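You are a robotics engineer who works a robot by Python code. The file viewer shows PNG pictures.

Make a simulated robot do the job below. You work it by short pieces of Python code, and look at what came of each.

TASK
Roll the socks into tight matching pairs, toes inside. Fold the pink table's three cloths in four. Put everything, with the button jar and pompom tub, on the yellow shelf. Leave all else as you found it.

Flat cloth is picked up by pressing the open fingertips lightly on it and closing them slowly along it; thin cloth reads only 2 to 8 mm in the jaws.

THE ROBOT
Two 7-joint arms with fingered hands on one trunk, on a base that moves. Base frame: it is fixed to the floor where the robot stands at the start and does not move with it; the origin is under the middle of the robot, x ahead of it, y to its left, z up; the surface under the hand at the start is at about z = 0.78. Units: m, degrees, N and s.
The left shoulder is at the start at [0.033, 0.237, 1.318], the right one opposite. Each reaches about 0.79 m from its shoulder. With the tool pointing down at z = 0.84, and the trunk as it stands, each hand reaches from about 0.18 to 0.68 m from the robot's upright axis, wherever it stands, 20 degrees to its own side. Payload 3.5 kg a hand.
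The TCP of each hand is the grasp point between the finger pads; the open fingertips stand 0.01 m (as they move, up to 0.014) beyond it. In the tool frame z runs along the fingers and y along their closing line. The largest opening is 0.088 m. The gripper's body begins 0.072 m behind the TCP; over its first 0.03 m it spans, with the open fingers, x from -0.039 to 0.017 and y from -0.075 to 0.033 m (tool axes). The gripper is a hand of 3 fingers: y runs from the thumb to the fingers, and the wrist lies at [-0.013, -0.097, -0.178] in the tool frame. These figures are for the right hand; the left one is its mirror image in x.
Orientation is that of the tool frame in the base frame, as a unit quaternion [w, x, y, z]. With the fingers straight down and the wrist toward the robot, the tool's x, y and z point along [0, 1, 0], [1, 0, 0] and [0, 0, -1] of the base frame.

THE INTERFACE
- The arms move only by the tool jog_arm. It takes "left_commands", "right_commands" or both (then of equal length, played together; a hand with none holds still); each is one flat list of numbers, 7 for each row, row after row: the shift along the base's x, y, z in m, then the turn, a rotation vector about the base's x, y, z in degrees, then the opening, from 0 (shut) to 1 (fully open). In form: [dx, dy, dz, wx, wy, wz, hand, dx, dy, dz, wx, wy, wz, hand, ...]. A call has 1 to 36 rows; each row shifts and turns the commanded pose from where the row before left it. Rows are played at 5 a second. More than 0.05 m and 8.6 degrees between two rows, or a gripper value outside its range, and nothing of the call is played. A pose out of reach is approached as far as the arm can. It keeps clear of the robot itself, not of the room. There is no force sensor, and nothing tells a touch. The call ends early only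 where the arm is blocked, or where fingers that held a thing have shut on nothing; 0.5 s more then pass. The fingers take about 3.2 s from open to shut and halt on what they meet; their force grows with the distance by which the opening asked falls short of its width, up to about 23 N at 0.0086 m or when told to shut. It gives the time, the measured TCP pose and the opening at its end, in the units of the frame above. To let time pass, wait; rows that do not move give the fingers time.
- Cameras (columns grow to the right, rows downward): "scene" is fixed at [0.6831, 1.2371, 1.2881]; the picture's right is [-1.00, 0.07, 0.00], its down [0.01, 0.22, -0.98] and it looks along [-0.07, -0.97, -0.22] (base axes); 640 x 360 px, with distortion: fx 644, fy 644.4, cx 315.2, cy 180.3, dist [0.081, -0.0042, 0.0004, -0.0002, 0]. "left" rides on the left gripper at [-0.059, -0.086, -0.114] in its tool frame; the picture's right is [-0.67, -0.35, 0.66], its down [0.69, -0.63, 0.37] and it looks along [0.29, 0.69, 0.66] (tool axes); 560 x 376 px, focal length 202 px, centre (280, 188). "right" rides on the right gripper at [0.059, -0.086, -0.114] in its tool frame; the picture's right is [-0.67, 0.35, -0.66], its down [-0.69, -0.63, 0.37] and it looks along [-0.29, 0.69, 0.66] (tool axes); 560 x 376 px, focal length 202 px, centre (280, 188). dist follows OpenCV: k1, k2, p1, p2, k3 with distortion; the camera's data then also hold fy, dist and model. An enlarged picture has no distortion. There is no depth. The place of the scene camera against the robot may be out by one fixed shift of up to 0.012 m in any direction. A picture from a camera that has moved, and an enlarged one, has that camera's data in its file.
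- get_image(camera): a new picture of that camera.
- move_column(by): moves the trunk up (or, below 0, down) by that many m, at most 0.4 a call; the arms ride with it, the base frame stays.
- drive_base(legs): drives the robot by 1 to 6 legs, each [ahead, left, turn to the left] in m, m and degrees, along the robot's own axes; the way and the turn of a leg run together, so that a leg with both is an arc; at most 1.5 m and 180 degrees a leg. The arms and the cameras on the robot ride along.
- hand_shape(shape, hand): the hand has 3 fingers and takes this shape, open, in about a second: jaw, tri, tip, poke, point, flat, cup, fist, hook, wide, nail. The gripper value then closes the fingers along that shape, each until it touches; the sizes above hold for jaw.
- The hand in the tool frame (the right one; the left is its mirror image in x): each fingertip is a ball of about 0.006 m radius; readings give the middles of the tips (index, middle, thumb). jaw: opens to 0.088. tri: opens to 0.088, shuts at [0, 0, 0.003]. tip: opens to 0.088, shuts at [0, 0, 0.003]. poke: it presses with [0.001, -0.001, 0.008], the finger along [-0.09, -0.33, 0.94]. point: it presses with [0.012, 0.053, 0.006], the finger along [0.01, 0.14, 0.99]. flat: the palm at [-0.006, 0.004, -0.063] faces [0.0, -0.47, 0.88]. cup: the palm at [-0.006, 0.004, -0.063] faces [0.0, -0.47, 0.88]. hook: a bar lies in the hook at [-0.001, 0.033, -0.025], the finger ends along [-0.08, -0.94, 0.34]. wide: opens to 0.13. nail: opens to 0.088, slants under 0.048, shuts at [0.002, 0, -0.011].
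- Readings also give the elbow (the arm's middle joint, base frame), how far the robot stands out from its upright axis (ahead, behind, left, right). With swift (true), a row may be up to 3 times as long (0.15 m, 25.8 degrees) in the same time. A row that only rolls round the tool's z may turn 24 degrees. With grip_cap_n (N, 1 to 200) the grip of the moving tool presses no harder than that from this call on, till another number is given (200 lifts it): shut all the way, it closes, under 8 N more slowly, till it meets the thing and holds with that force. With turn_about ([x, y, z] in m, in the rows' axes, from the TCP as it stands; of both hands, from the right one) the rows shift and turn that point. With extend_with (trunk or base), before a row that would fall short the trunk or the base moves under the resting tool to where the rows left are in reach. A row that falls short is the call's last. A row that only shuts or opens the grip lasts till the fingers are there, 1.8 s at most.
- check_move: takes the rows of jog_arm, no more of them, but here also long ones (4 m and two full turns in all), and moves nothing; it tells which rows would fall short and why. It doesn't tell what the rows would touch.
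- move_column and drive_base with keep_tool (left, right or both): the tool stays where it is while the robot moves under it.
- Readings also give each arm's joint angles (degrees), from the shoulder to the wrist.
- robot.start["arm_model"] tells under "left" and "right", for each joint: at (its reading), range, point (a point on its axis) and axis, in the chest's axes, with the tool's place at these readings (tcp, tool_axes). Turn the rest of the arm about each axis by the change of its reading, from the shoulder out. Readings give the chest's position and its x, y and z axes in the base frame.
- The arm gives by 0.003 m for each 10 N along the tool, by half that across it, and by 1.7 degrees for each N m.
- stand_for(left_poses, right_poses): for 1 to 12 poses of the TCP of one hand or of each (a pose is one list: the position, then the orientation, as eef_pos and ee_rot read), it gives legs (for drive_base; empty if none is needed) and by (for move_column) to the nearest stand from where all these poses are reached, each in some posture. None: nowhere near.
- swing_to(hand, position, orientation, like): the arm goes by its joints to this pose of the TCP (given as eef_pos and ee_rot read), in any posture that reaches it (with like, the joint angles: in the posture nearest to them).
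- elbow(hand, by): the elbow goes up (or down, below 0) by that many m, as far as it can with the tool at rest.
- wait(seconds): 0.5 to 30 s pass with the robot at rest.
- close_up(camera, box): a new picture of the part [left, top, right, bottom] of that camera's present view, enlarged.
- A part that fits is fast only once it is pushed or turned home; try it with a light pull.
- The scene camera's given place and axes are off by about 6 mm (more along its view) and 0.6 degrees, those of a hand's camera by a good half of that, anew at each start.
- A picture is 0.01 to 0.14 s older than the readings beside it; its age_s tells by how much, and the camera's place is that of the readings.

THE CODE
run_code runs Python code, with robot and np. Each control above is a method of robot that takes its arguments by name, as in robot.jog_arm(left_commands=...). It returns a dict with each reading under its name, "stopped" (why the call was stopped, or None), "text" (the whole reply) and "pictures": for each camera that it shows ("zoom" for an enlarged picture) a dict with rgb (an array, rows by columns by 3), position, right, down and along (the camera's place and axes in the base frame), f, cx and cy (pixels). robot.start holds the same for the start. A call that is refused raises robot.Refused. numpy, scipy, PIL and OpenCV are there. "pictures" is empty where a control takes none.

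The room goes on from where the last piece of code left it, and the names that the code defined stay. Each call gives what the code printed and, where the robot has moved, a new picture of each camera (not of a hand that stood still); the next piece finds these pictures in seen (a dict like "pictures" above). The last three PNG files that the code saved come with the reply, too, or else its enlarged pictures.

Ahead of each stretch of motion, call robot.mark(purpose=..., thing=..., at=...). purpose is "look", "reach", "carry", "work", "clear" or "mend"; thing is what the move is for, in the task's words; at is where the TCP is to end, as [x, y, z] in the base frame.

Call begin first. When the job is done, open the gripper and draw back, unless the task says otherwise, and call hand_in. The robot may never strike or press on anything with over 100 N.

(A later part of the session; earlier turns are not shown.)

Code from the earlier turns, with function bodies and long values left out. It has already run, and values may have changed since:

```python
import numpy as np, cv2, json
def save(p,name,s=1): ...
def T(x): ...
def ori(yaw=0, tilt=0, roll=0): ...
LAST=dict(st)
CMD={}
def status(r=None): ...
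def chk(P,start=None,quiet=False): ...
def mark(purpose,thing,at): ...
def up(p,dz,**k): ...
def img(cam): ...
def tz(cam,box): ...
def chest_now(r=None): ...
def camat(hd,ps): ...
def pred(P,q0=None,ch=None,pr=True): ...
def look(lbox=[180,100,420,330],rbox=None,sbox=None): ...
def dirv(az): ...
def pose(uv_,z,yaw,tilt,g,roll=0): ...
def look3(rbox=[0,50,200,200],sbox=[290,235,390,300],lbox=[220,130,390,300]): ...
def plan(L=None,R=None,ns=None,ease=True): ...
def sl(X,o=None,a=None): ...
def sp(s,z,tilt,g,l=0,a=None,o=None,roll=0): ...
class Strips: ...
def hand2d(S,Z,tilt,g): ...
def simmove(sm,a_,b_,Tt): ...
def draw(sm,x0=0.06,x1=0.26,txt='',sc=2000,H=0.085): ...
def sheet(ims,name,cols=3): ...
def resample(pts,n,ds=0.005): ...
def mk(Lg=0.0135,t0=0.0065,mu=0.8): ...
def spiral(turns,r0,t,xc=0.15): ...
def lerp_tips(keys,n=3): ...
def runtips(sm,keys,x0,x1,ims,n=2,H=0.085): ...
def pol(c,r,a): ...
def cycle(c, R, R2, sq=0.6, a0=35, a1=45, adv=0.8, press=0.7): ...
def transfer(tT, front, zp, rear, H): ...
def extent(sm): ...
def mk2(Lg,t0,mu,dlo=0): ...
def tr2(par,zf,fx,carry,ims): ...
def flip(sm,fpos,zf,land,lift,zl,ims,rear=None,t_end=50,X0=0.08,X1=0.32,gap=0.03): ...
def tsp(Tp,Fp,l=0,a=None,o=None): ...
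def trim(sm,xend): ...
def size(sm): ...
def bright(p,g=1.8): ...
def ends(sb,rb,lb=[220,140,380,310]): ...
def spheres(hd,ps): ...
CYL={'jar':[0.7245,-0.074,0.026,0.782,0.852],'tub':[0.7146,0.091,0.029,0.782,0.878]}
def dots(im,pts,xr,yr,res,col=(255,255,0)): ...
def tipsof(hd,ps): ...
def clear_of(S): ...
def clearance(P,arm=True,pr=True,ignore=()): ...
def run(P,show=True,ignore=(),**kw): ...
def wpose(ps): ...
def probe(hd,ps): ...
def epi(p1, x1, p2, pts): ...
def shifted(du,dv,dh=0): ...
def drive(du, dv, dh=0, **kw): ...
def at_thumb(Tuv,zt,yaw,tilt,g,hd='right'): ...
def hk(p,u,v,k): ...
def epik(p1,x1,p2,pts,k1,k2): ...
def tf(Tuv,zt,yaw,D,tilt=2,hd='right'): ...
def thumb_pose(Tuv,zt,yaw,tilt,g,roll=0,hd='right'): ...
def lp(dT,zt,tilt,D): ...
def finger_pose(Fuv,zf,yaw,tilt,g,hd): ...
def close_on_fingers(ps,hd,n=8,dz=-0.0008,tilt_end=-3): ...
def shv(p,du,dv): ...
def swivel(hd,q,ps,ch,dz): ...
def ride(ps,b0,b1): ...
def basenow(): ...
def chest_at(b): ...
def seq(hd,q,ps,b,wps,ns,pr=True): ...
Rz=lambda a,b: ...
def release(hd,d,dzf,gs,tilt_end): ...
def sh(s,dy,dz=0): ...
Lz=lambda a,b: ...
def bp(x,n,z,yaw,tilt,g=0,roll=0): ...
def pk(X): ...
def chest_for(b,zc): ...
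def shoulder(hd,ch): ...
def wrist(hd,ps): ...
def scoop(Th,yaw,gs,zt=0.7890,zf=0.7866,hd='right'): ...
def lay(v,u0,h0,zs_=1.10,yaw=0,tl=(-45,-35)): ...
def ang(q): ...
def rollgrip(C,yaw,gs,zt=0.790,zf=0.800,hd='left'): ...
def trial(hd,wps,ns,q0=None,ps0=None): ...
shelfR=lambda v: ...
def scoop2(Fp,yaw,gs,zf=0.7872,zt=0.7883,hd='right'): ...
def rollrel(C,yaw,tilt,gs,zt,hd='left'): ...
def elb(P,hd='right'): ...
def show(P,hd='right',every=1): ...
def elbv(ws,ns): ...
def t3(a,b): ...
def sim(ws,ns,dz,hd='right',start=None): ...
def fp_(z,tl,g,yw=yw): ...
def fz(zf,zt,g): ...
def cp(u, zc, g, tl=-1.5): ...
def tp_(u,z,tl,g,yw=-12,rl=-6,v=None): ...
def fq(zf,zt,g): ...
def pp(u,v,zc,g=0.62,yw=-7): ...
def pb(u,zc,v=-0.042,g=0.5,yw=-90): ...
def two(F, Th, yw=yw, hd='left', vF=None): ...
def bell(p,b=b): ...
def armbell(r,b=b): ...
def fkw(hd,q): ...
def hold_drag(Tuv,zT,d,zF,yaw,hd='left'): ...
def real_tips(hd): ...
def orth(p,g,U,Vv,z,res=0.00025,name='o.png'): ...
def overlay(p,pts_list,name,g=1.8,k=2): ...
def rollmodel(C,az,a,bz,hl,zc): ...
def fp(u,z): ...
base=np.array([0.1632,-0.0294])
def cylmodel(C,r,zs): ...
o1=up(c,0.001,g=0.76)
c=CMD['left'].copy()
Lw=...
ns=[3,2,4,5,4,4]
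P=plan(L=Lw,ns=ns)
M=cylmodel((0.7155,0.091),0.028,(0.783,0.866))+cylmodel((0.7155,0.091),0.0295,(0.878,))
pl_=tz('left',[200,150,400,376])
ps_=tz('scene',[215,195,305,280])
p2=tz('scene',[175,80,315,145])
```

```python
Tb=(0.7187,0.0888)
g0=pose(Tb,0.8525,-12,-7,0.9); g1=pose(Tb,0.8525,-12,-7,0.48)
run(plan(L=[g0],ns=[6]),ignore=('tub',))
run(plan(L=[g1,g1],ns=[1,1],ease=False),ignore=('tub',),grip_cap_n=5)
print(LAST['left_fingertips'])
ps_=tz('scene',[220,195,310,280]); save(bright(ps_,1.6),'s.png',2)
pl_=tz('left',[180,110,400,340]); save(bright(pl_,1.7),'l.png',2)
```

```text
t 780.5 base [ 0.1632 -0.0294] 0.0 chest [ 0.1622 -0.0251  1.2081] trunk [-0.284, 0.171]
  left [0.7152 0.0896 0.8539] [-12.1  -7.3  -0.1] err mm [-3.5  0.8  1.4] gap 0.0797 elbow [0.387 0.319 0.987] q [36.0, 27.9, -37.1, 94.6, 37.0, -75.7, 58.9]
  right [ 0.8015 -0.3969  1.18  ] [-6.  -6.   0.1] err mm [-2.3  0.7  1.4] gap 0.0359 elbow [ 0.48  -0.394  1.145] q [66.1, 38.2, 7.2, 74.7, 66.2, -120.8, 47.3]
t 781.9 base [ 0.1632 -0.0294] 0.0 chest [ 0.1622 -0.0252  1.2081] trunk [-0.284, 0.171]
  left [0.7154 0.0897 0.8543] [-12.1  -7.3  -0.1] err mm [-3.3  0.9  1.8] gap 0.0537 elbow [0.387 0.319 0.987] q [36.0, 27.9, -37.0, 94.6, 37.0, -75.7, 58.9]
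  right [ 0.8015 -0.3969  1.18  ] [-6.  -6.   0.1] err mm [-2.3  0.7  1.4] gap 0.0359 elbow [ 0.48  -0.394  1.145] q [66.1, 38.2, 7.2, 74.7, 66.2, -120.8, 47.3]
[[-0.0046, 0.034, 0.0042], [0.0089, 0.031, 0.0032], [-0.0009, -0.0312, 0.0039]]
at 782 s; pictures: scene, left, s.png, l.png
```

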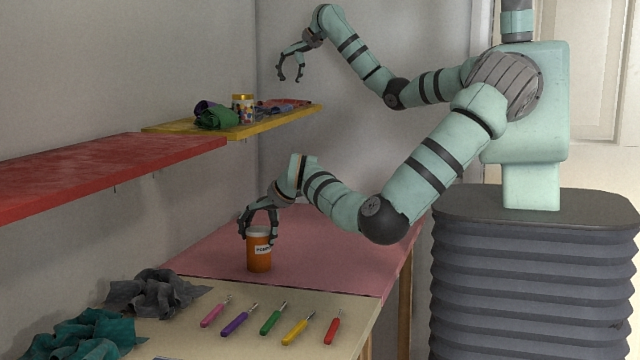

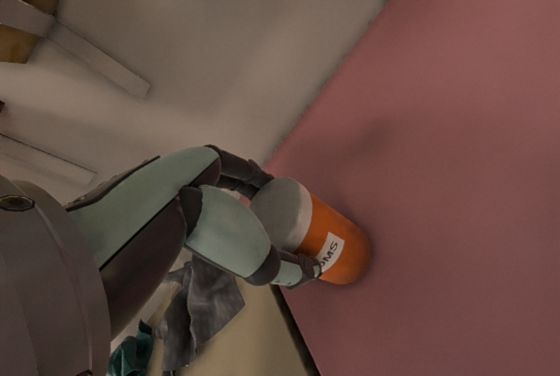

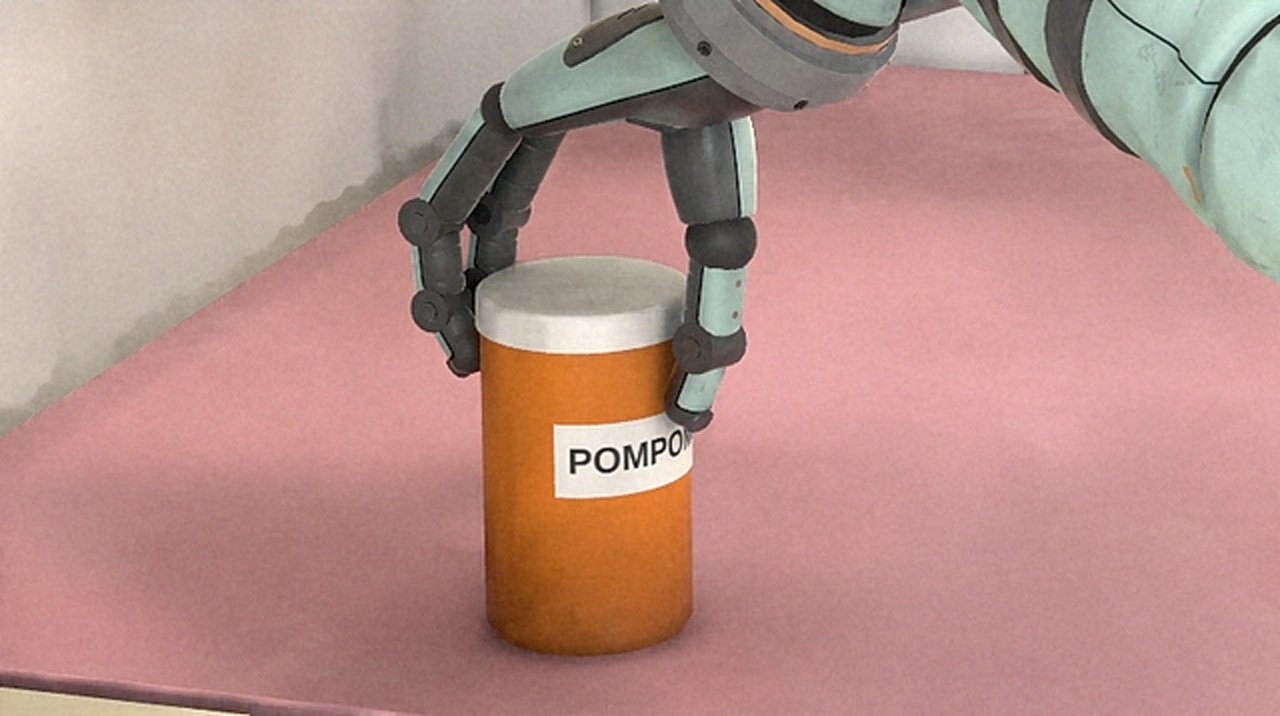

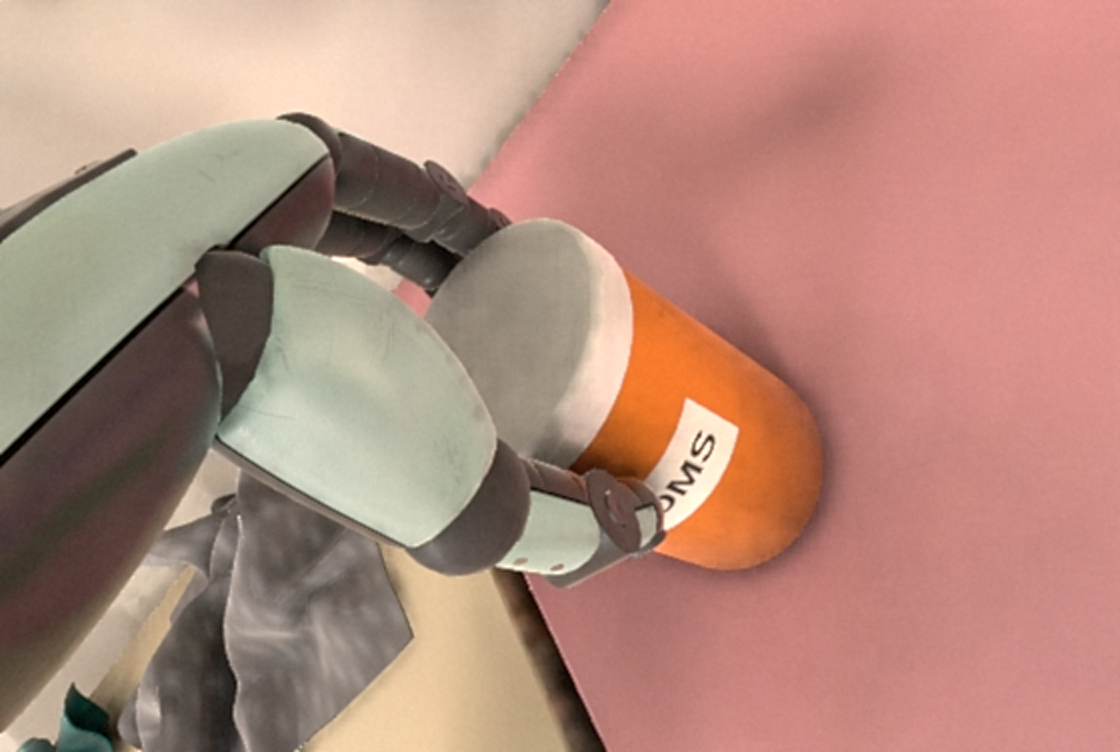

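```python
G=0.48; CYL.pop('tub',None)
print(robot.start.get('stands out'))
tgt=pose((0.892,0.105),1.172,-9,-7,G); ovr=pose((0.885,0.105),1.235,-9,-12,G)
print(robot.stand_for(left_poses=[list(map(float,wpose(tgt))),list(map(float,wpose(ovr)))]))
Lw=[pose((0.712,0.090),0.89,-12,-7,G),pose((0.675,0.095),0.97,-12,-9,G),pose((0.655,0.10),1.10,-12,-14,G),pose((0.668,0.103),1.215,-11,-16,G),pose((0.76,0.105),1.245,-10,-15,G),ovr,tgt]
ns=[3,3,4,4,4,4,4]
ch=chest_now(); sim(Lw,ns,0.0,hd='left')
P=plan(L=Lw,ns=ns); chk(P)
```

```text
[0.6, 0.23, 0.35, 0.56]
{'stopped': None, 'text': 'legs: [[0.0, 0.0, -30.0]]\nby: 0.0', 'legs': [[0.0, 0.0, -30.0]], 'by': 0.0, 'pictures': {}}
   [0.712, 0.09, 0.89, -12.0, -7.0, 0.0, 0.48] err 0.0000 elb v 0.266 z 0.995 [38.0, 28.0, -35.0, 99.0, 42.0, -83.0, 61.0] sw 0.426
   [0.675, 0.095, 0.97, -12.0, -9.0, 0.0, 0.48] err 0.0000 elb v 0.274 z 1.003 [38.0, 31.0, -29.0, 115.0, 52.0, -102.0, 70.0] sw 0.363
   [0.655, 0.1, 1.1, -12.0, -14.0, 0.0, 0.48] err 0.0000 elb v 0.272 z 1.050 [49.0, 32.0, -21.0, 126.0, 74.0, -127.0, 84.0] sw 0.319
   [0.668, 0.103, 1.215, -11.0, -16.0, 0.0, 0.48] err 0.0000 elb v 0.270 z 1.142 [68.0, 37.0, -17.0, 118.0, 94.0, -139.0, 96.0] sw 0.350
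   [0.76, 0.105, 1.245, -10.0, -15.0, 0.0, 0.48] err 0.0000 elb v 0.238 z 1.165 [75.0, 28.0, -13.0, 93.0, 76.0, -127.0, 71.0] sw 0.446
   [0.885, 0.105, 1.235, -9.0, -12.0, 0.0, 0.48] err 0.0000 elb v 0.202 z 1.243 [92.0, 23.0, -16.0, 44.0, 59.0, -92.0, 40.0] sw 0.565
   [0.892, 0.105, 1.172, -9.0, -7.0, 0.0, 0.48] err 0.0000 elb v 0.197 z 1.226 [90.0, 20.0, -18.0, 39.0, 58.0, -88.0, 36.0] sw 0.573
left 26 rows, max step 0.0403 1.5
every row is in reach
at 782 s; pictures: scene
```

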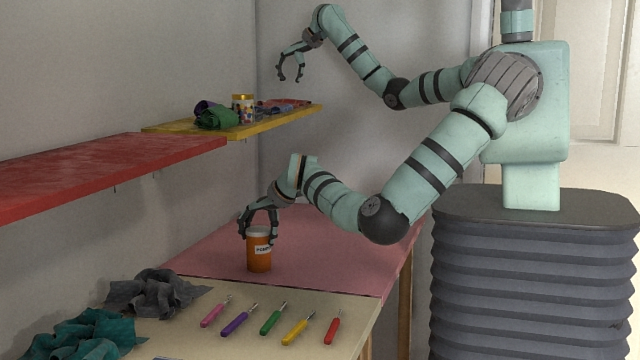

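```python
Lw=[pose((0.714,0.090),0.885,-12,-7,G),pose((0.678,0.094),0.97,-14,-9,G),pose((0.660,0.098),1.09,-18,-14,G),pose((0.675,0.102),1.195,-18,-17,G),pose((0.735,0.104),1.240,-15,-16,G),pose((0.83,0.104),1.245,-11,-14,G),pose((0.889,0.104),1.232,-9,-11,G),pose((0.894,0.104),1.205,-9,-8,G)]
ns=[4,3,4,4,3,4,4,4]
P=plan(L=Lw,ns=ns); clearance(P); chk(P)
ch=chest_now(); sim(Lw,ns,0.0,hd='left'); print('bell',armbell(pred(P,pr=False)['left'],b=base))
R0=ori(-12,-7,0)
rim=[R0.T@np.array([0.029*np.cos(t),0.029*np.sin(t),dz]) for t in np.linspace(0,2*np.pi,16,endpoint=False) for dz in (-0.0723,-0.03,0.023)]
for i,ps in enumerate(P['left']):
    X=np.array([np.array(ps[:3])+ori(*ps[3:6])@r_ for r_ in rim]); S=np.column_stack([X,np.full(len(X),0.001)])
    cl=clear_of(S); print(i,np.round(ps[:3],3),{k:round(float(v),3) for k,v in cl.items() if v<0.04})
```

```text
left clear {'wallB': (0.018, 29), 'shelf(f)': (0.034, 8)} elbow end [0.52 0.21 1.26] q [ 95.  22. -22.  34.  62. -86.  36.] ikerr 0.0
left 30 rows, max step 0.0351 1.9
every row is in reach
   [0.714, 0.09, 0.885, -12.0, -7.0, 0.0, 0.48] err 0.0000 elb v 0.265 z 0.994 [38.0, 28.0, -35.0, 98.0, 41.0, -82.0, 60.0] sw 0.430
   [0.678, 0.094, 0.97, -14.0, -9.0, 0.0, 0.48] err 0.0000 elb v 0.277 z 1.006 [39.0, 32.0, -30.0, 114.0, 53.0, -100.0, 67.0] sw 0.366
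   [0.66, 0.098, 1.09, -18.0, -14.0, 0.0, 0.48] err 0.0000 elb v 0.288 z 1.054 [48.0, 36.0, -21.0, 124.0, 72.0, -116.0, 75.0] sw 0.326
   [0.675, 0.102, 1.195, -18.0, -17.0, 0.0, 0.48] err 0.0000 elb v 0.289 z 1.127 [63.0, 39.0, -17.0, 119.0, 87.0, -124.0, 80.0] sw 0.350
   [0.735, 0.104, 1.24, -15.0, -16.0, 0.0, 0.48] err 0.0000 elb v 0.267 z 1.168 [73.0, 36.0, -17.0, 100.0, 84.0, -122.0, 72.0] sw 0.420
   [0.83, 0.104, 1.245, -11.0, -14.0, 0.0, 0.48] err 0.0000 elb v 0.233 z 1.206 [83.0, 29.0, -19.0, 71.0, 69.0, -106.0, 54.0] sw 0.512
   [0.889, 0.104, 1.232, -9.0, -11.0, 0.0, 0.48] err 0.0000 elb v 0.202 z 1.255 [94.0, 23.0, -21.0, 40.0, 62.0, -89.0, 39.0] sw 0.571
   [0.894, 0.104, 1.205, -9.0, -8.0, 0.0, 0.48] err 0.0000 elb v 0.195 z 1.256 [95.0, 22.0, -22.0, 34.0, 62.0, -86.0, 36.0] sw 0.579
bell 0.07586502840699683
Traceback (most recent call last):
  File "code461", line 9, in <module>
    cl=clear_of(S); print(i,np.round(ps[:3],3),{k:round(float(v),3) for k,v in cl.items() if v<0.04})
  File "code79", line 8, in clear_of
    out['shelf']=box([0.739,-0.49,1.083],[1,0.9,1.1005],S[S[:,3]>0.0105]); out['wallR']=min((S[:,1]+0.527-S[:,3]).min(),box([0.24,-1,0],[0.315,-0.513,2])); out['wallB']=(0.955-S[:,0]-S[:,3]).min()
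                 ~~~^^^^^^^^^^^^^^^^^^^^^^^^^^^^^^^^^^^^^^^^^^^^^^^^^^^^^
  File "code79", line 7, in box
    def box(lo_,hi_,S=S): return (np.linalg.norm(np.maximum(np.maximum(np.array(lo_)-S[:,:3],S[:,:3]-np.array(hi_)),0),axis=1)-S[:,3]).min()
                                 ~~~~~~~~~~~~~~~~~~~~~~~~~~~~~~~~~~~~~~~~~~~~~~~~~~~~~~~~~~~~~~~~~~~~~~~~~~~~~~~~~~~~~~~~~~~~~~~~~~~~~~~~~^^
ValueError: zero-size array to reduction operation minimum which has no identity
at 782 s; pictures: scene
```

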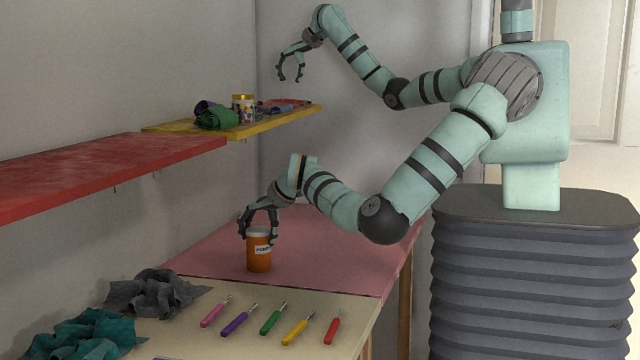

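```python
Lw[-2]=pose((0.887,0.104),1.232,-9,-12,G); Lw[-1]=pose((0.892,0.104),1.205,-9,-10,G)
P=plan(L=Lw,ns=ns); chk(P)
for i,ps in enumerate(P['left']):
    X=np.array([np.array(ps[:3])+ori(*ps[3:6])@r_ for r_ in rim]); S=np.vstack([np.column_stack([X,np.full(len(X),0.001)]),[0.4,0,1.5,0.02]])
    cl=clear_of(S); print(i,np.round(ps[:3],3),{k:round(float(v),3) for k,v in cl.items() if v<0.04})
```

```text
left 30 rows, max step 0.0351 1.9
every row is in reach
0 [0.718 0.089 0.857] {}
1 [0.717 0.089 0.864] {}
2 [0.716 0.09  0.873] {}
3 [0.714 0.09  0.885] {}
4 [0.705 0.091 0.906] {}
5 [0.69  0.093 0.938] {}
6 [0.678 0.094 0.97 ] {}
7 [0.671 0.095 1.   ] {}
8 [0.666 0.096 1.031] {}
9 [0.662 0.097 1.061] {}
10 [0.66  0.098 1.09 ] {}
11 [0.661 0.099 1.119] {}
12 [0.664 0.1   1.147] {'shelf(f)': 0.027}
13 [0.669 0.101 1.173] {'shelf(f)': 0.024}
14 [0.675 0.102 1.195] {'green': 0.037, 'shelf(f)': 0.036}
15 [0.689 0.103 1.215] {'green': 0.024}
16 [0.711 0.104 1.231] {'green': 0.018}
17 [0.735 0.104 1.24 ] {'green': 0.021, 'jar': 0.033}
18 [0.759 0.104 1.242] {'green': 0.017, 'jar': 0.03}
19 [0.784 0.104 1.244] {'purple': 0.037, 'green': 0.015, 'jar': 0.034}
20 [0.809 0.104 1.245] {'purple': 0.027, 'green': 0.016}
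21 [0.83  0.104 1.245] {'purple': 0.022, 'green': 0.017}
22 [0.848 0.104 1.244] {'purple': 0.018, 'green': 0.016}
23 [0.866 0.104 1.241] {'purple': 0.015, 'green': 0.016}
24 [0.88  0.104 1.236] {'purple': 0.013, 'green': 0.024, 'wallB': 0.03}
25 [0.887 0.104 1.232] {'purple': 0.013, 'green': 0.029, 'wallB': 0.024}
26 [0.889 0.104 1.226] {'purple': 0.014, 'green': 0.03, 'wallB': 0.023}
27 [0.89  0.104 1.217] {'purple': 0.014, 'green': 0.03, 'wallB': 0.022, 'shelf(f)': 0.04}
28 [0.891 0.104 1.21 ] {'purple': 0.014, 'green': 0.03, 'wallB': 0.022, 'shelf(f)': 0.032}
29 [0.892 0.104 1.205] {'purple': 0.014, 'green': 0.031, 'wallB': 0.021, 'shelf(f)': 0.027}
at 782 s; pictures: scene
```

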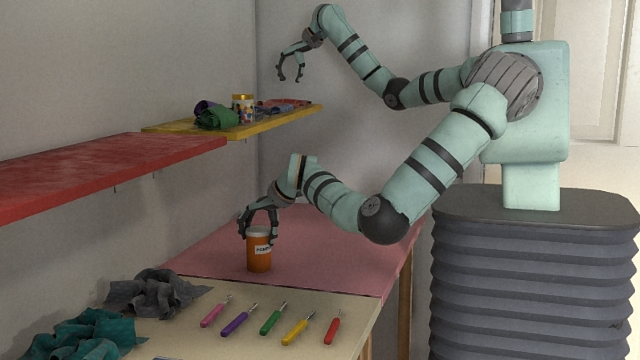

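```python
mark('carry','pompom tub',pose((0.893,0.104),1.173,-9,-7,G))
run(P,grip_cap_n=5)
M=cylmodel((0.891,0.104),0.028,(1.10,))
pl_=tz('left',[160,90,440,376]); ps_=tz('scene',[140,50,280,140])
overlay(pl_,M,'l.png'); overlay(ps_,M,'s.png',g=1.5)
```

```text
t 788.8 base [ 0.1632 -0.0294] 0.0 chest [ 0.1632 -0.0252  1.2078] trunk [-0.284, 0.171]
  left [0.89   0.104  1.2065] [ 2.7 -2.9 -0.9] err mm [-2.   0.   1.5] gap 0.0518 elbow [0.521 0.228 1.238] q [91.0, 24.7, -23.4, 44.2, 63.9, -88.9, 40.4]
  right [ 0.8017 -0.3972  1.1798] [6.  1.  0.3] err mm [-2.   0.3  1.2] gap 0.0359 elbow [ 0.48  -0.394  1.144] q [66.1, 38.3, 7.3, 75.0, 66.4, -121.1, 47.5]
at 789 s; pictures: scene, left, l.png, s.png
```

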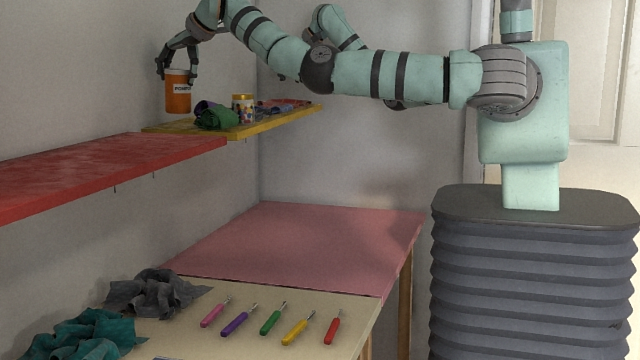

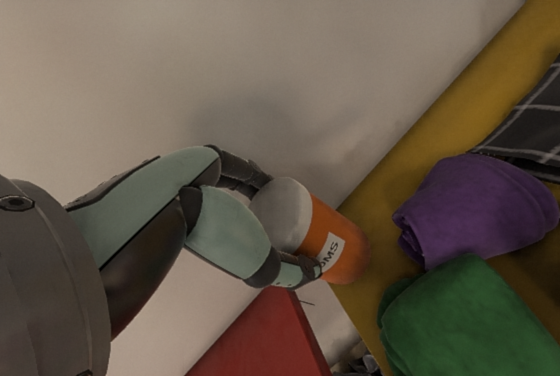

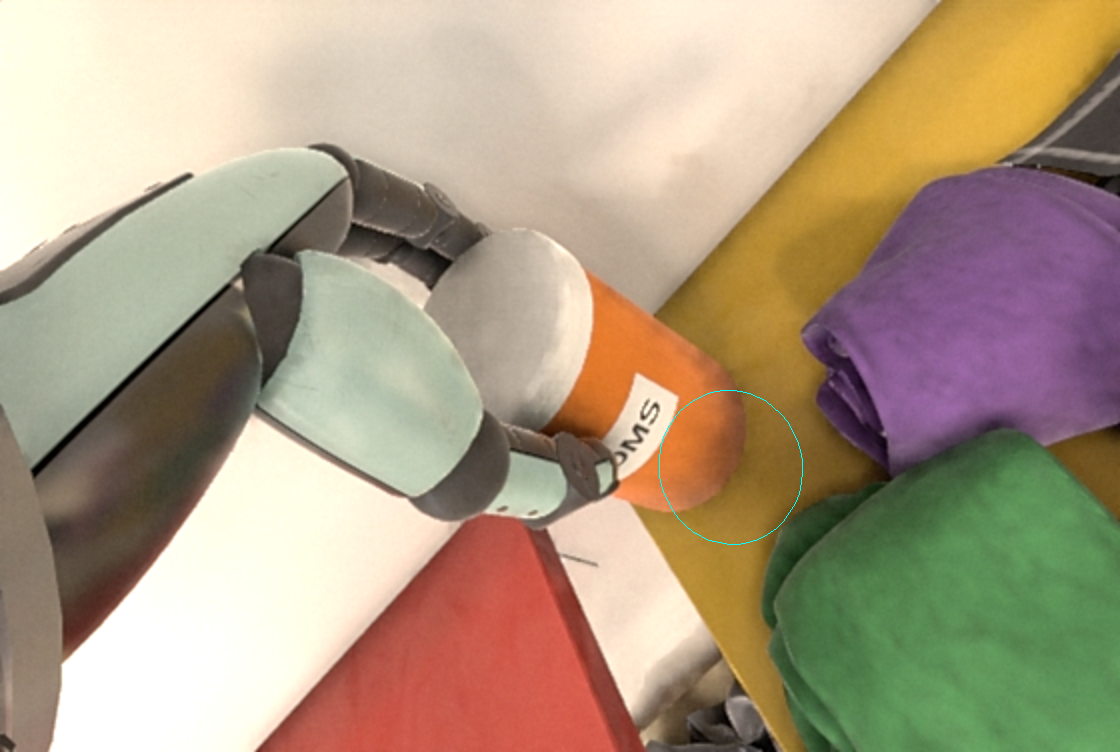

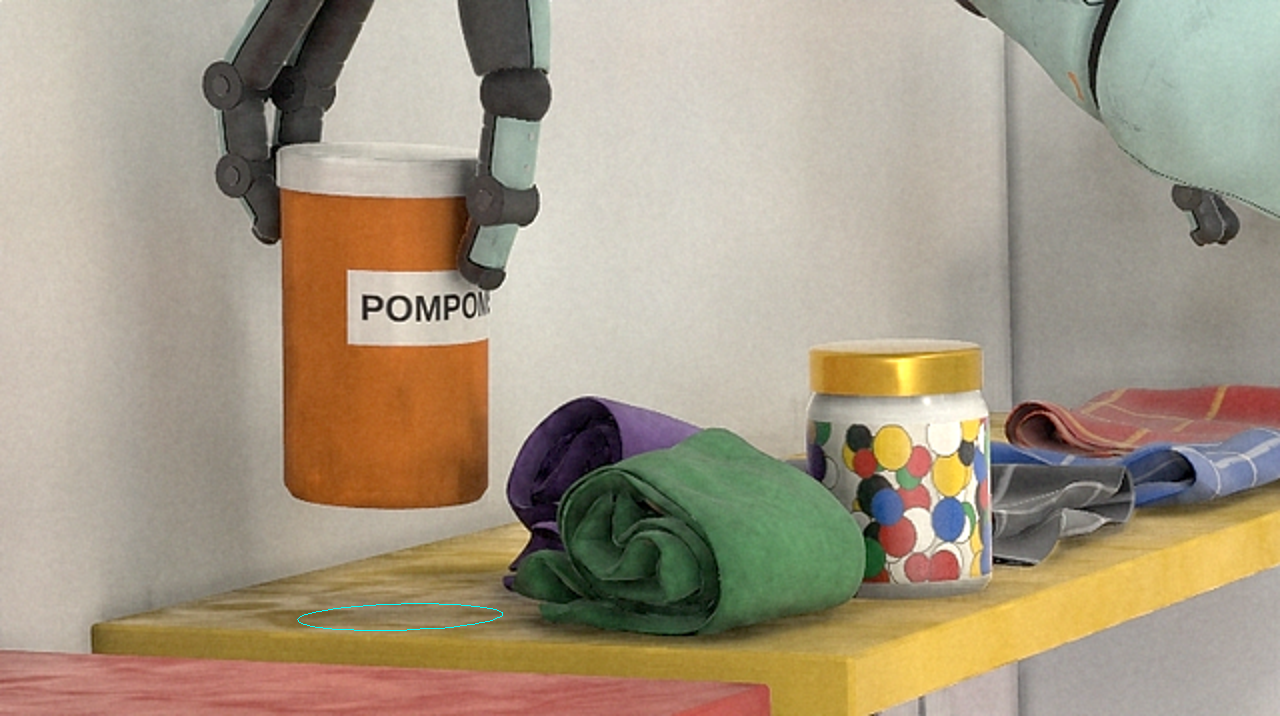

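```python
print(R0.round(3)); print(CMD)
R0=np.array([[0,1,0],[1,0,0],[0,0,-1]],float)
status()
```

```text
[[ 0.208  0.971  0.119]
 [ 0.978 -0.206 -0.025]
 [ 0.     0.122 -0.993]]
{'left': array([  0.892,   0.104,   1.205,  -9.   , -10.   ,   0.   ,   0.48 ]), 'right': array([ 0.8037, -0.3975,  1.1786, -5.9826, -5.8224,  0.0271,  0.4   ])}
t 788.8 base [ 0.1632 -0.0294] 0.0 chest [ 0.1632 -0.0252  1.2078] trunk [-0.284, 0.171]
  left [0.89   0.104  1.2065] [ -9.3 -10.1  -0.3] err mm [-2.   0.   1.5] gap 0.0518 elbow [0.521 0.228 1.238] q [91.0, 24.7, -23.4, 44.2, 63.9, -88.9, 40.4]
  right [ 0.8017 -0.3972  1.1798] [-6.  -6.   0.1] err mm [-2.   0.3  1.2] gap 0.0359 elbow [ 0.48  -0.394  1.144] q [66.1, 38.3, 7.3, 75.0, 66.4, -121.1, 47.5]
at 789 s; pictures: none, as the robot has not moved
```

```python
ws=[pose((0.893,0.103),1.183,-9,-7.5,G),pose((0.893,0.103),1.1712,-9,-7,G)]
P=plan(L=ws,ns=[4,4]); clearance(P); chk(P)
run(P,grip_cap_n=5,ignore=('wallB','green'))
ps_=tz('scene',[140,70,240,140]); save(bright(ps_,1.5),'s.png',2)
c=CMD['left'].copy()
Lw=[up(c,0.001,g=0.84),up(c,0.022,g=0.84,tilt=-9),up(c,0.048,g=0.84,tilt=-12,u=0.890),pose((0.80,0.10),1.232,-12,-18,0.84)]
P=plan(L=Lw,ns=[1,3,3,4]); clearance(P); chk(P)
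```

```text
left clear {'purple': (0.036, 7), 'green': (0.021, 7), 'wallB': (0.019, 7)} elbow end [0.52 0.22 1.23] q [ 91.  22. -25.  39.  63. -86.  38.] ikerr 0.0
left 8 rows, max step 0.0067 0.8
every row is in reach
t 790.7 base [ 0.1632 -0.0294] 0.0 chest [ 0.1629 -0.0254  1.2079] trunk [-0.284, 0.171]
  left [0.8905 0.1033 1.1733] [-9.3 -7.   0.2] err mm [-2.5  0.3  2.1] gap 0.0521 elbow [0.521 0.223 1.228] q [89.6, 23.2, -24.0, 41.7, 63.4, -88.2, 39.2]
  right [ 0.8014 -0.3973  1.18  ] [-6.  -6.   0.1] err mm [-2.3  0.2  1.4] gap 0.0359 elbow [ 0.48  -0.394  1.144] q [66.1, 38.3, 7.3, 75.0, 66.4, -121.1, 47.5]
left clear {'purple': (0.04, 0), 'green': (0.011, 0), 'wallB': (0.004, 0)} elbow end [0.51 0.29 1.18] q [  76.   32.  -20.   86.   70. -107.   61.] ikerr 0.0
left 11 rows, max step 0.03 2.1
every row is in reach
at 791 s; pictures: scene, left, s.png
```

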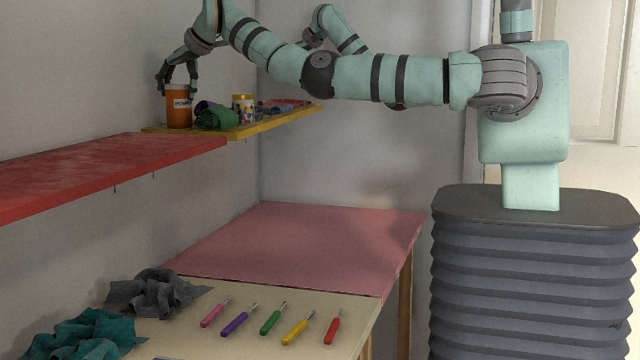

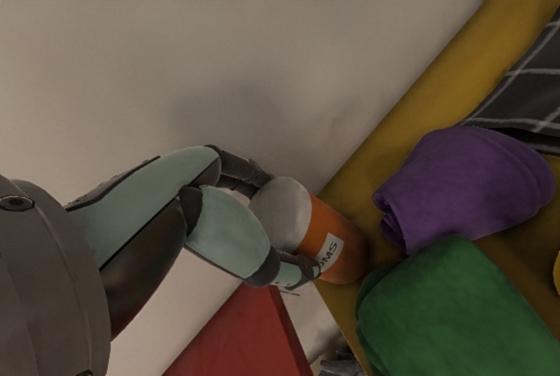

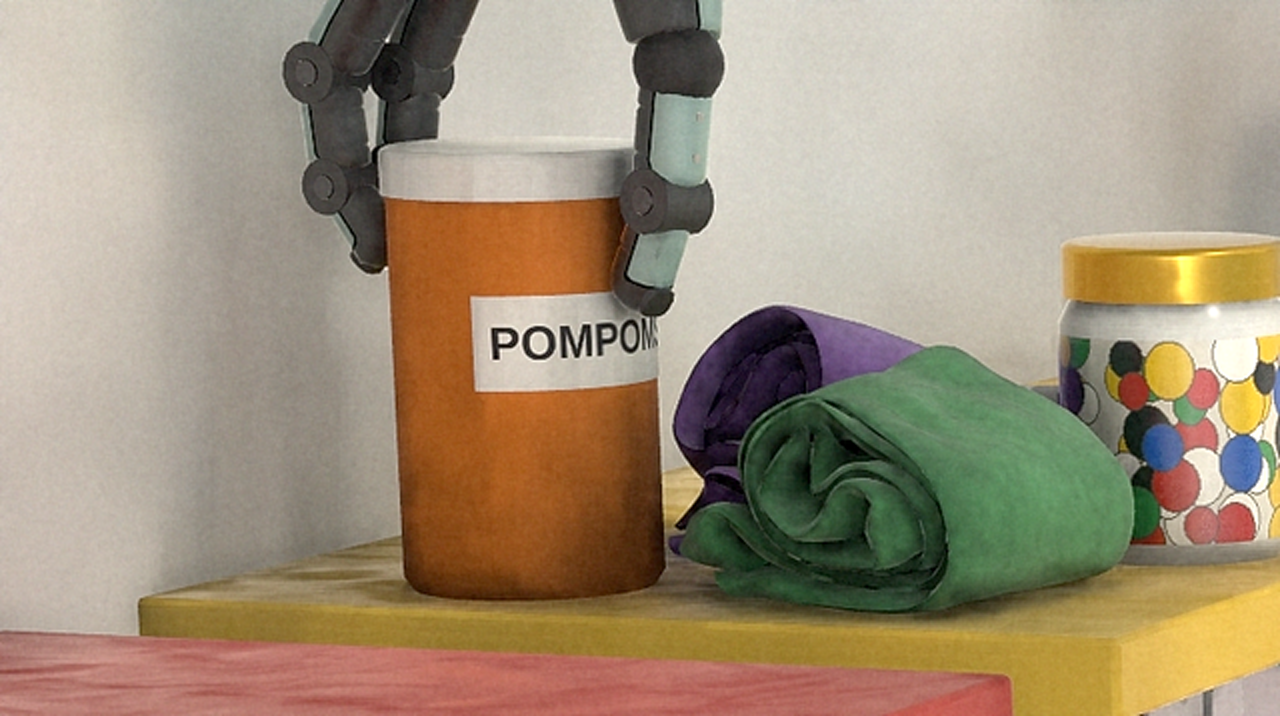

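```python
c=CMD['left'].copy(); cr=CMD['right'].copy()
mark('clear','pompom tub',pose((0.79,0.10),1.235,-12,-18,1.0))
try: run(plan(L=[up(c,0.001,g=0.82)],ns=[1],ease=False),ignore=('wallB','green'))
except Exception as e: print('EXC',e); status()
CYL['tub']=[0.891,0.103,0.029,1.1,1.197]
Lw=[up(c,0.024,g=0.82,tilt=-8.5),up(c,0.050,g=0.82,tilt=-12,u=0.890),up(c,0.064,g=0.9,tilt=-15,u=0.865),pose((0.79,0.10),1.235,-12,-18,1.0)]
Rw=[up(cr,0.002,g=0.55),up(cr,0.005,g=0.75),up(cr,0.008,g=0.9),up(cr,0.012,g=1.0)]
P=plan(L=Lw,R=Rw,ns=[3,3,2,4]); clearance(P); chk(P)
for i,ps in enumerate(P['left']): print(i,np.round(ps[:3],3),round(clear_of(spheres('left',ps))['tub'],3))
```

```text
t 791.9 base [ 0.1631 -0.0294] 0.0 chest [ 0.1631 -0.0254  1.2078] trunk [-0.284, 0.171]
  left [0.8902 0.1039 1.1738] [-9.3 -7.   0.2] err mm [-2.8  0.9  1.6] gap 0.0734 elbow [0.522 0.223 1.228] q [89.5, 23.3, -23.9, 41.9, 63.5, -88.4, 39.3]
  right [ 0.8016 -0.3973  1.1799] [-6.  -6.   0.1] err mm [-2.1  0.3  1.3] gap 0.0359 elbow [ 0.48  -0.394  1.144] q [66.1, 38.3, 7.3, 75.0, 66.4, -121.1, 47.5]
left clear {'purple': (0.041, 0), 'green': (0.016, 0), 'tub': (-0.004, 0), 'wallB': (0.005, 0)} elbow end [0.51 0.29 1.17] q [  76.   33.  -20.   89.   72. -110.   63.] ikerr 0.0
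right clear {'red': (0.043, 0)} elbow end [ 0.49 -0.39  1.15] q [  68.   39.    7.   72.   66. -121.   47.] ikerr 0.0
left 12 rows, max step 0.0228 1.6
right 12 rows, max step 0.0015 0.0
every row is in reach
0 [0.893 0.103 1.178] -0.004
1 [0.893 0.103 1.186] -0.004
2 [0.893 0.103 1.195] 0.0
3 [0.893 0.103 1.204] 0.005
4 [0.892 0.103 1.213] 0.007
5 [0.89  0.103 1.221] 0.013
6 [0.881 0.103 1.23 ] 0.025
7 [0.865 0.103 1.235] 0.041
8 [0.846 0.103 1.235] 0.042
9 [0.823 0.102 1.235] 0.043
10 [0.803 0.101 1.235] 0.045
11 [0.79  0.1   1.235] 0.049
at 792 s; pictures: scene, left
```

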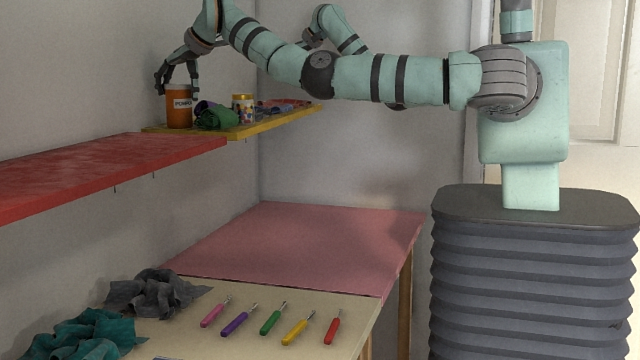

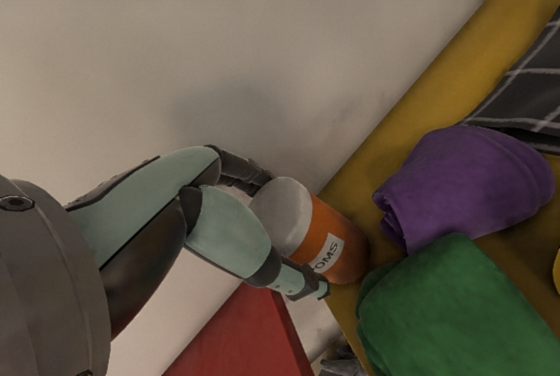

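```python
ps_=tz('scene',[140,55,230,135]); save(bright(ps_,1.5),'s.png',2)
```

```text
at 792 s; pictures: s.png
```

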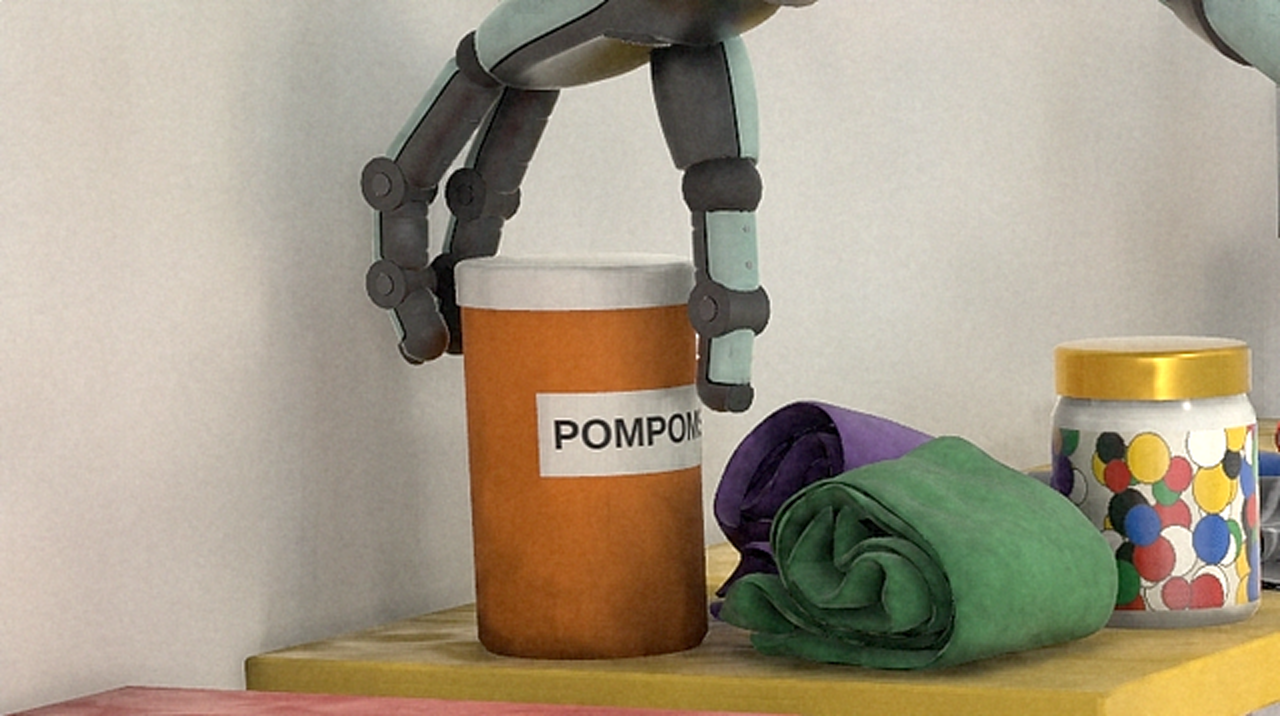

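```python
run(P,ignore=('wallB','green','tub'))
pl_=img('left'); save(bright(pl_,1.7),'l.png',2)
pr_=img('right'); save(bright(pr_,1.7),'r.png',2)
ps_=tz('scene',[140,70,330,145]); save(bright(ps_,1.5),'s.png',2)
```

```text
t 795.3 base [ 0.1632 -0.0294] 0.0 chest [ 0.1627 -0.025   1.2078] trunk [-0.284, 0.171]
  left [0.7865 0.1011 1.2362] [-12.  -18.2  -0.2] err mm [-3.5  1.1  1.2] gap 0.0794 elbow [0.505 0.297 1.173] q [75.5, 33.2, -18.7, 90.2, 72.4, -110.8, 63.9]
  right [ 0.8011 -0.3969  1.1917] [-6.  -6.   0.1] err mm [-2.7  0.6  1.1] gap 0.0815 elbow [ 0.483 -0.393  1.153] q [67.8, 38.6, 7.4, 74.0, 67.0, -122.4, 48.0]
at 796 s; pictures: scene, right, left, l.png, r.png, s.png
```

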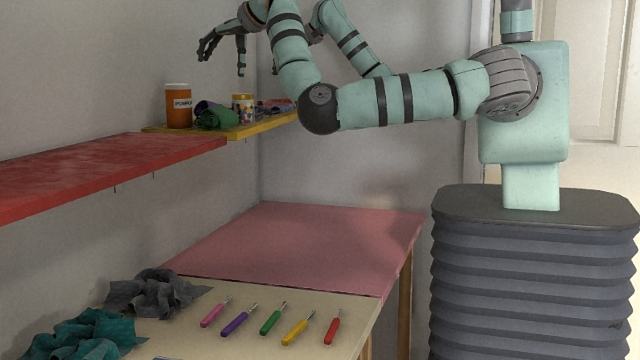

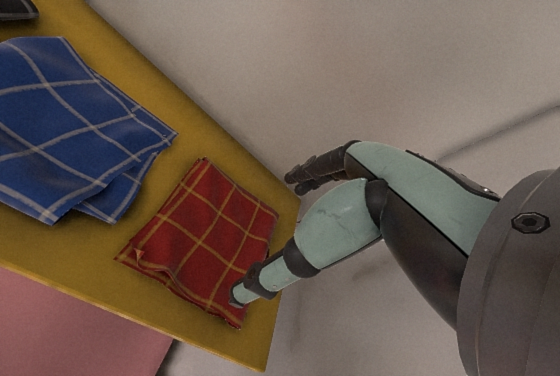

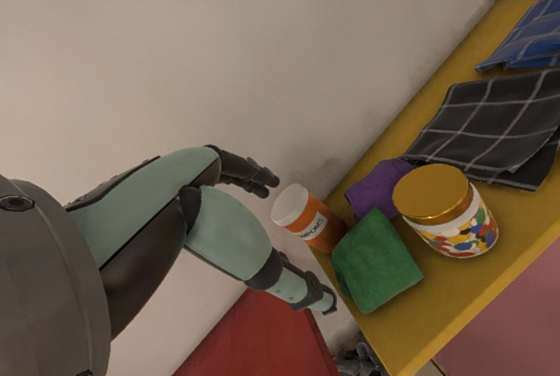

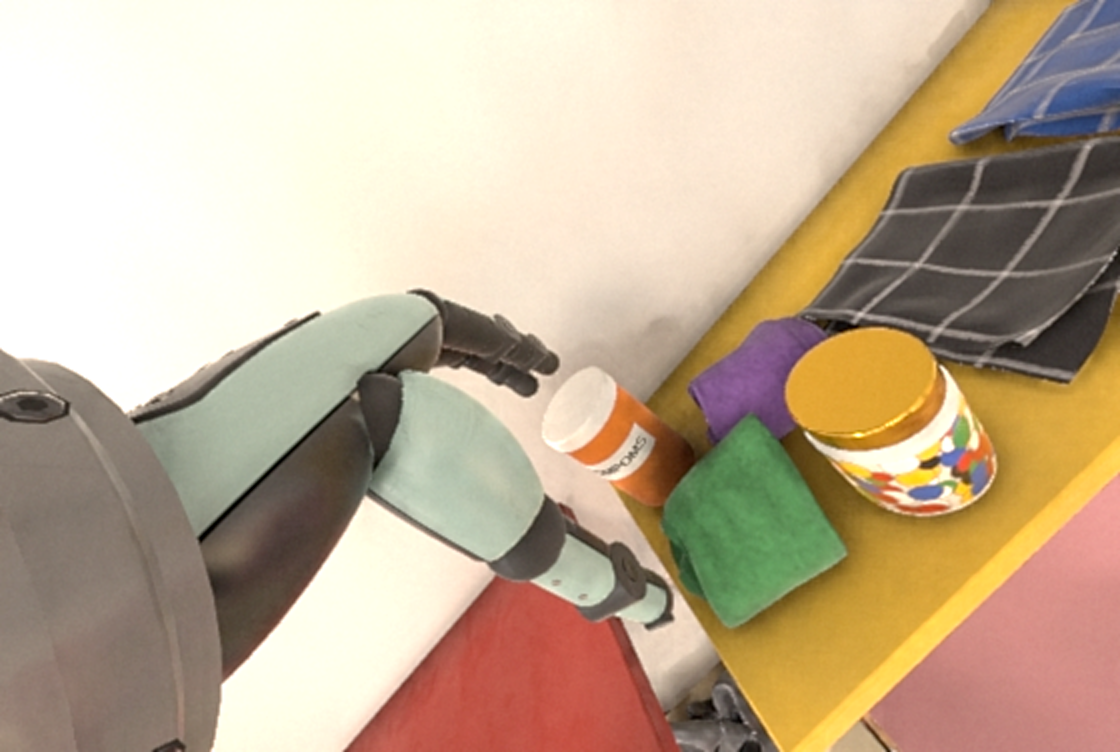

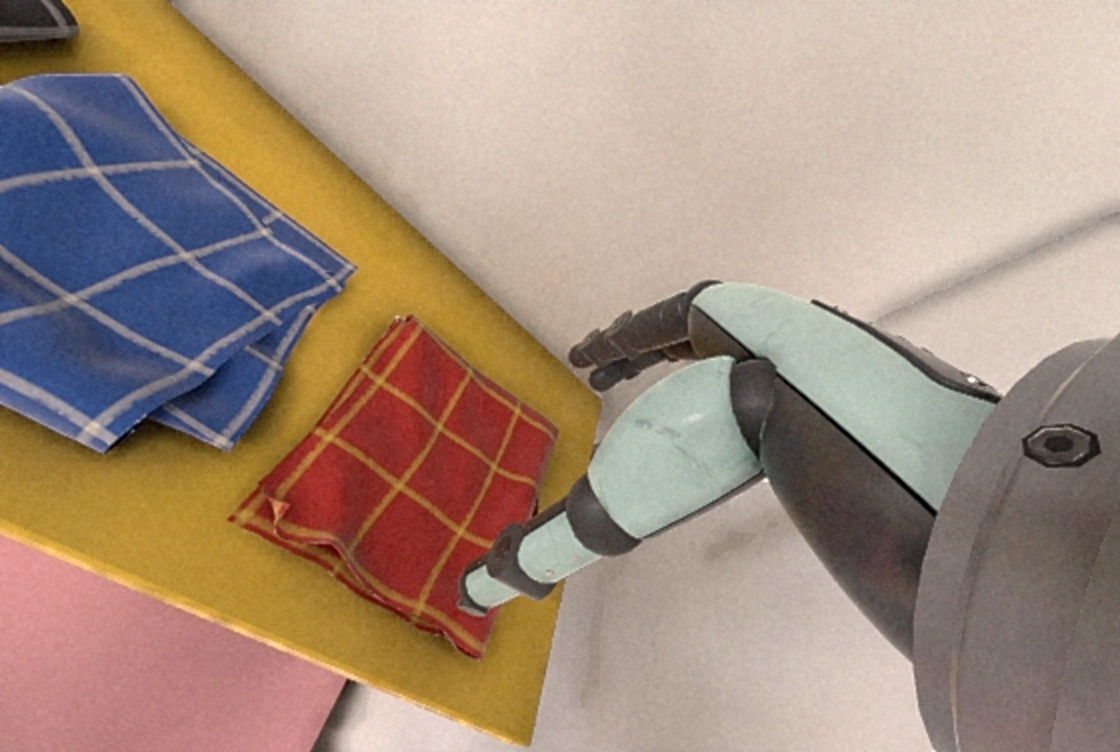

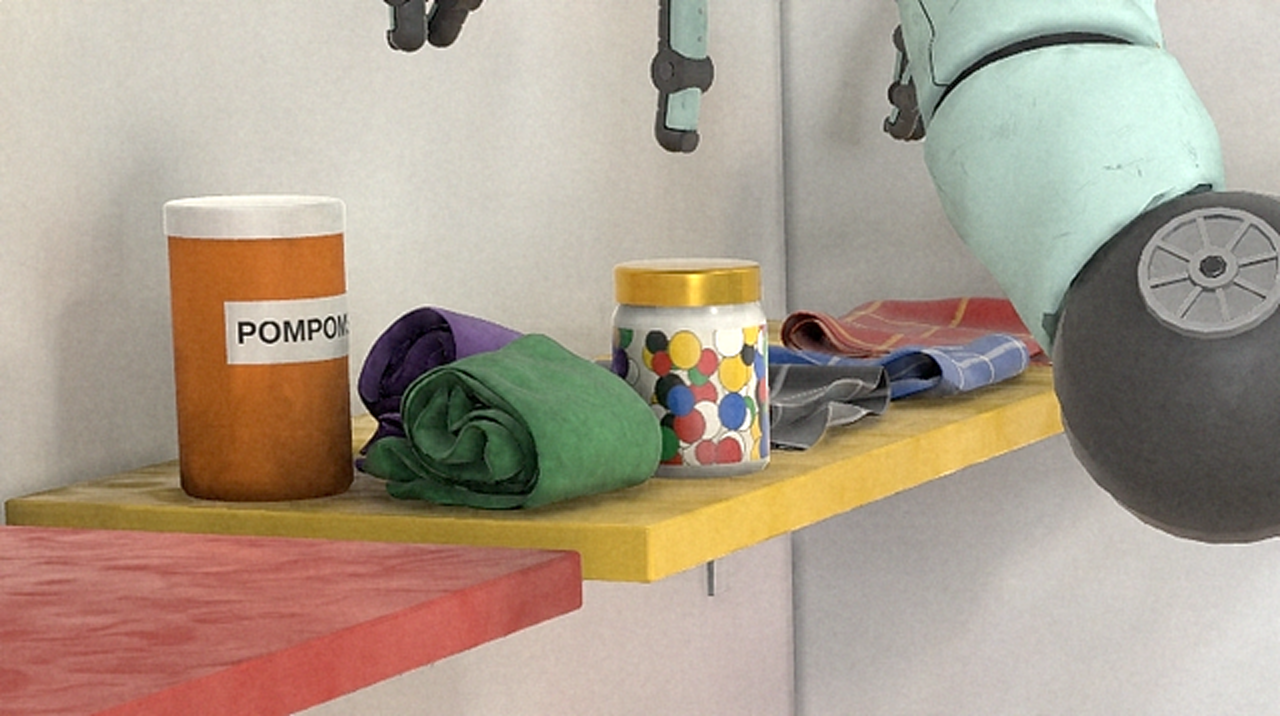

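```python
pr_=tz('right',[0,20,300,345]); orth(pr_,1.8,(0.72,0.95),(-0.50,-0.15),1.106,res=0.0003)
pb=tz('right',[0,30,200,240]); save(bright(pb,1.9),'b.png',2)
```

```text
at 799 s; pictures: o.png, b.png
```

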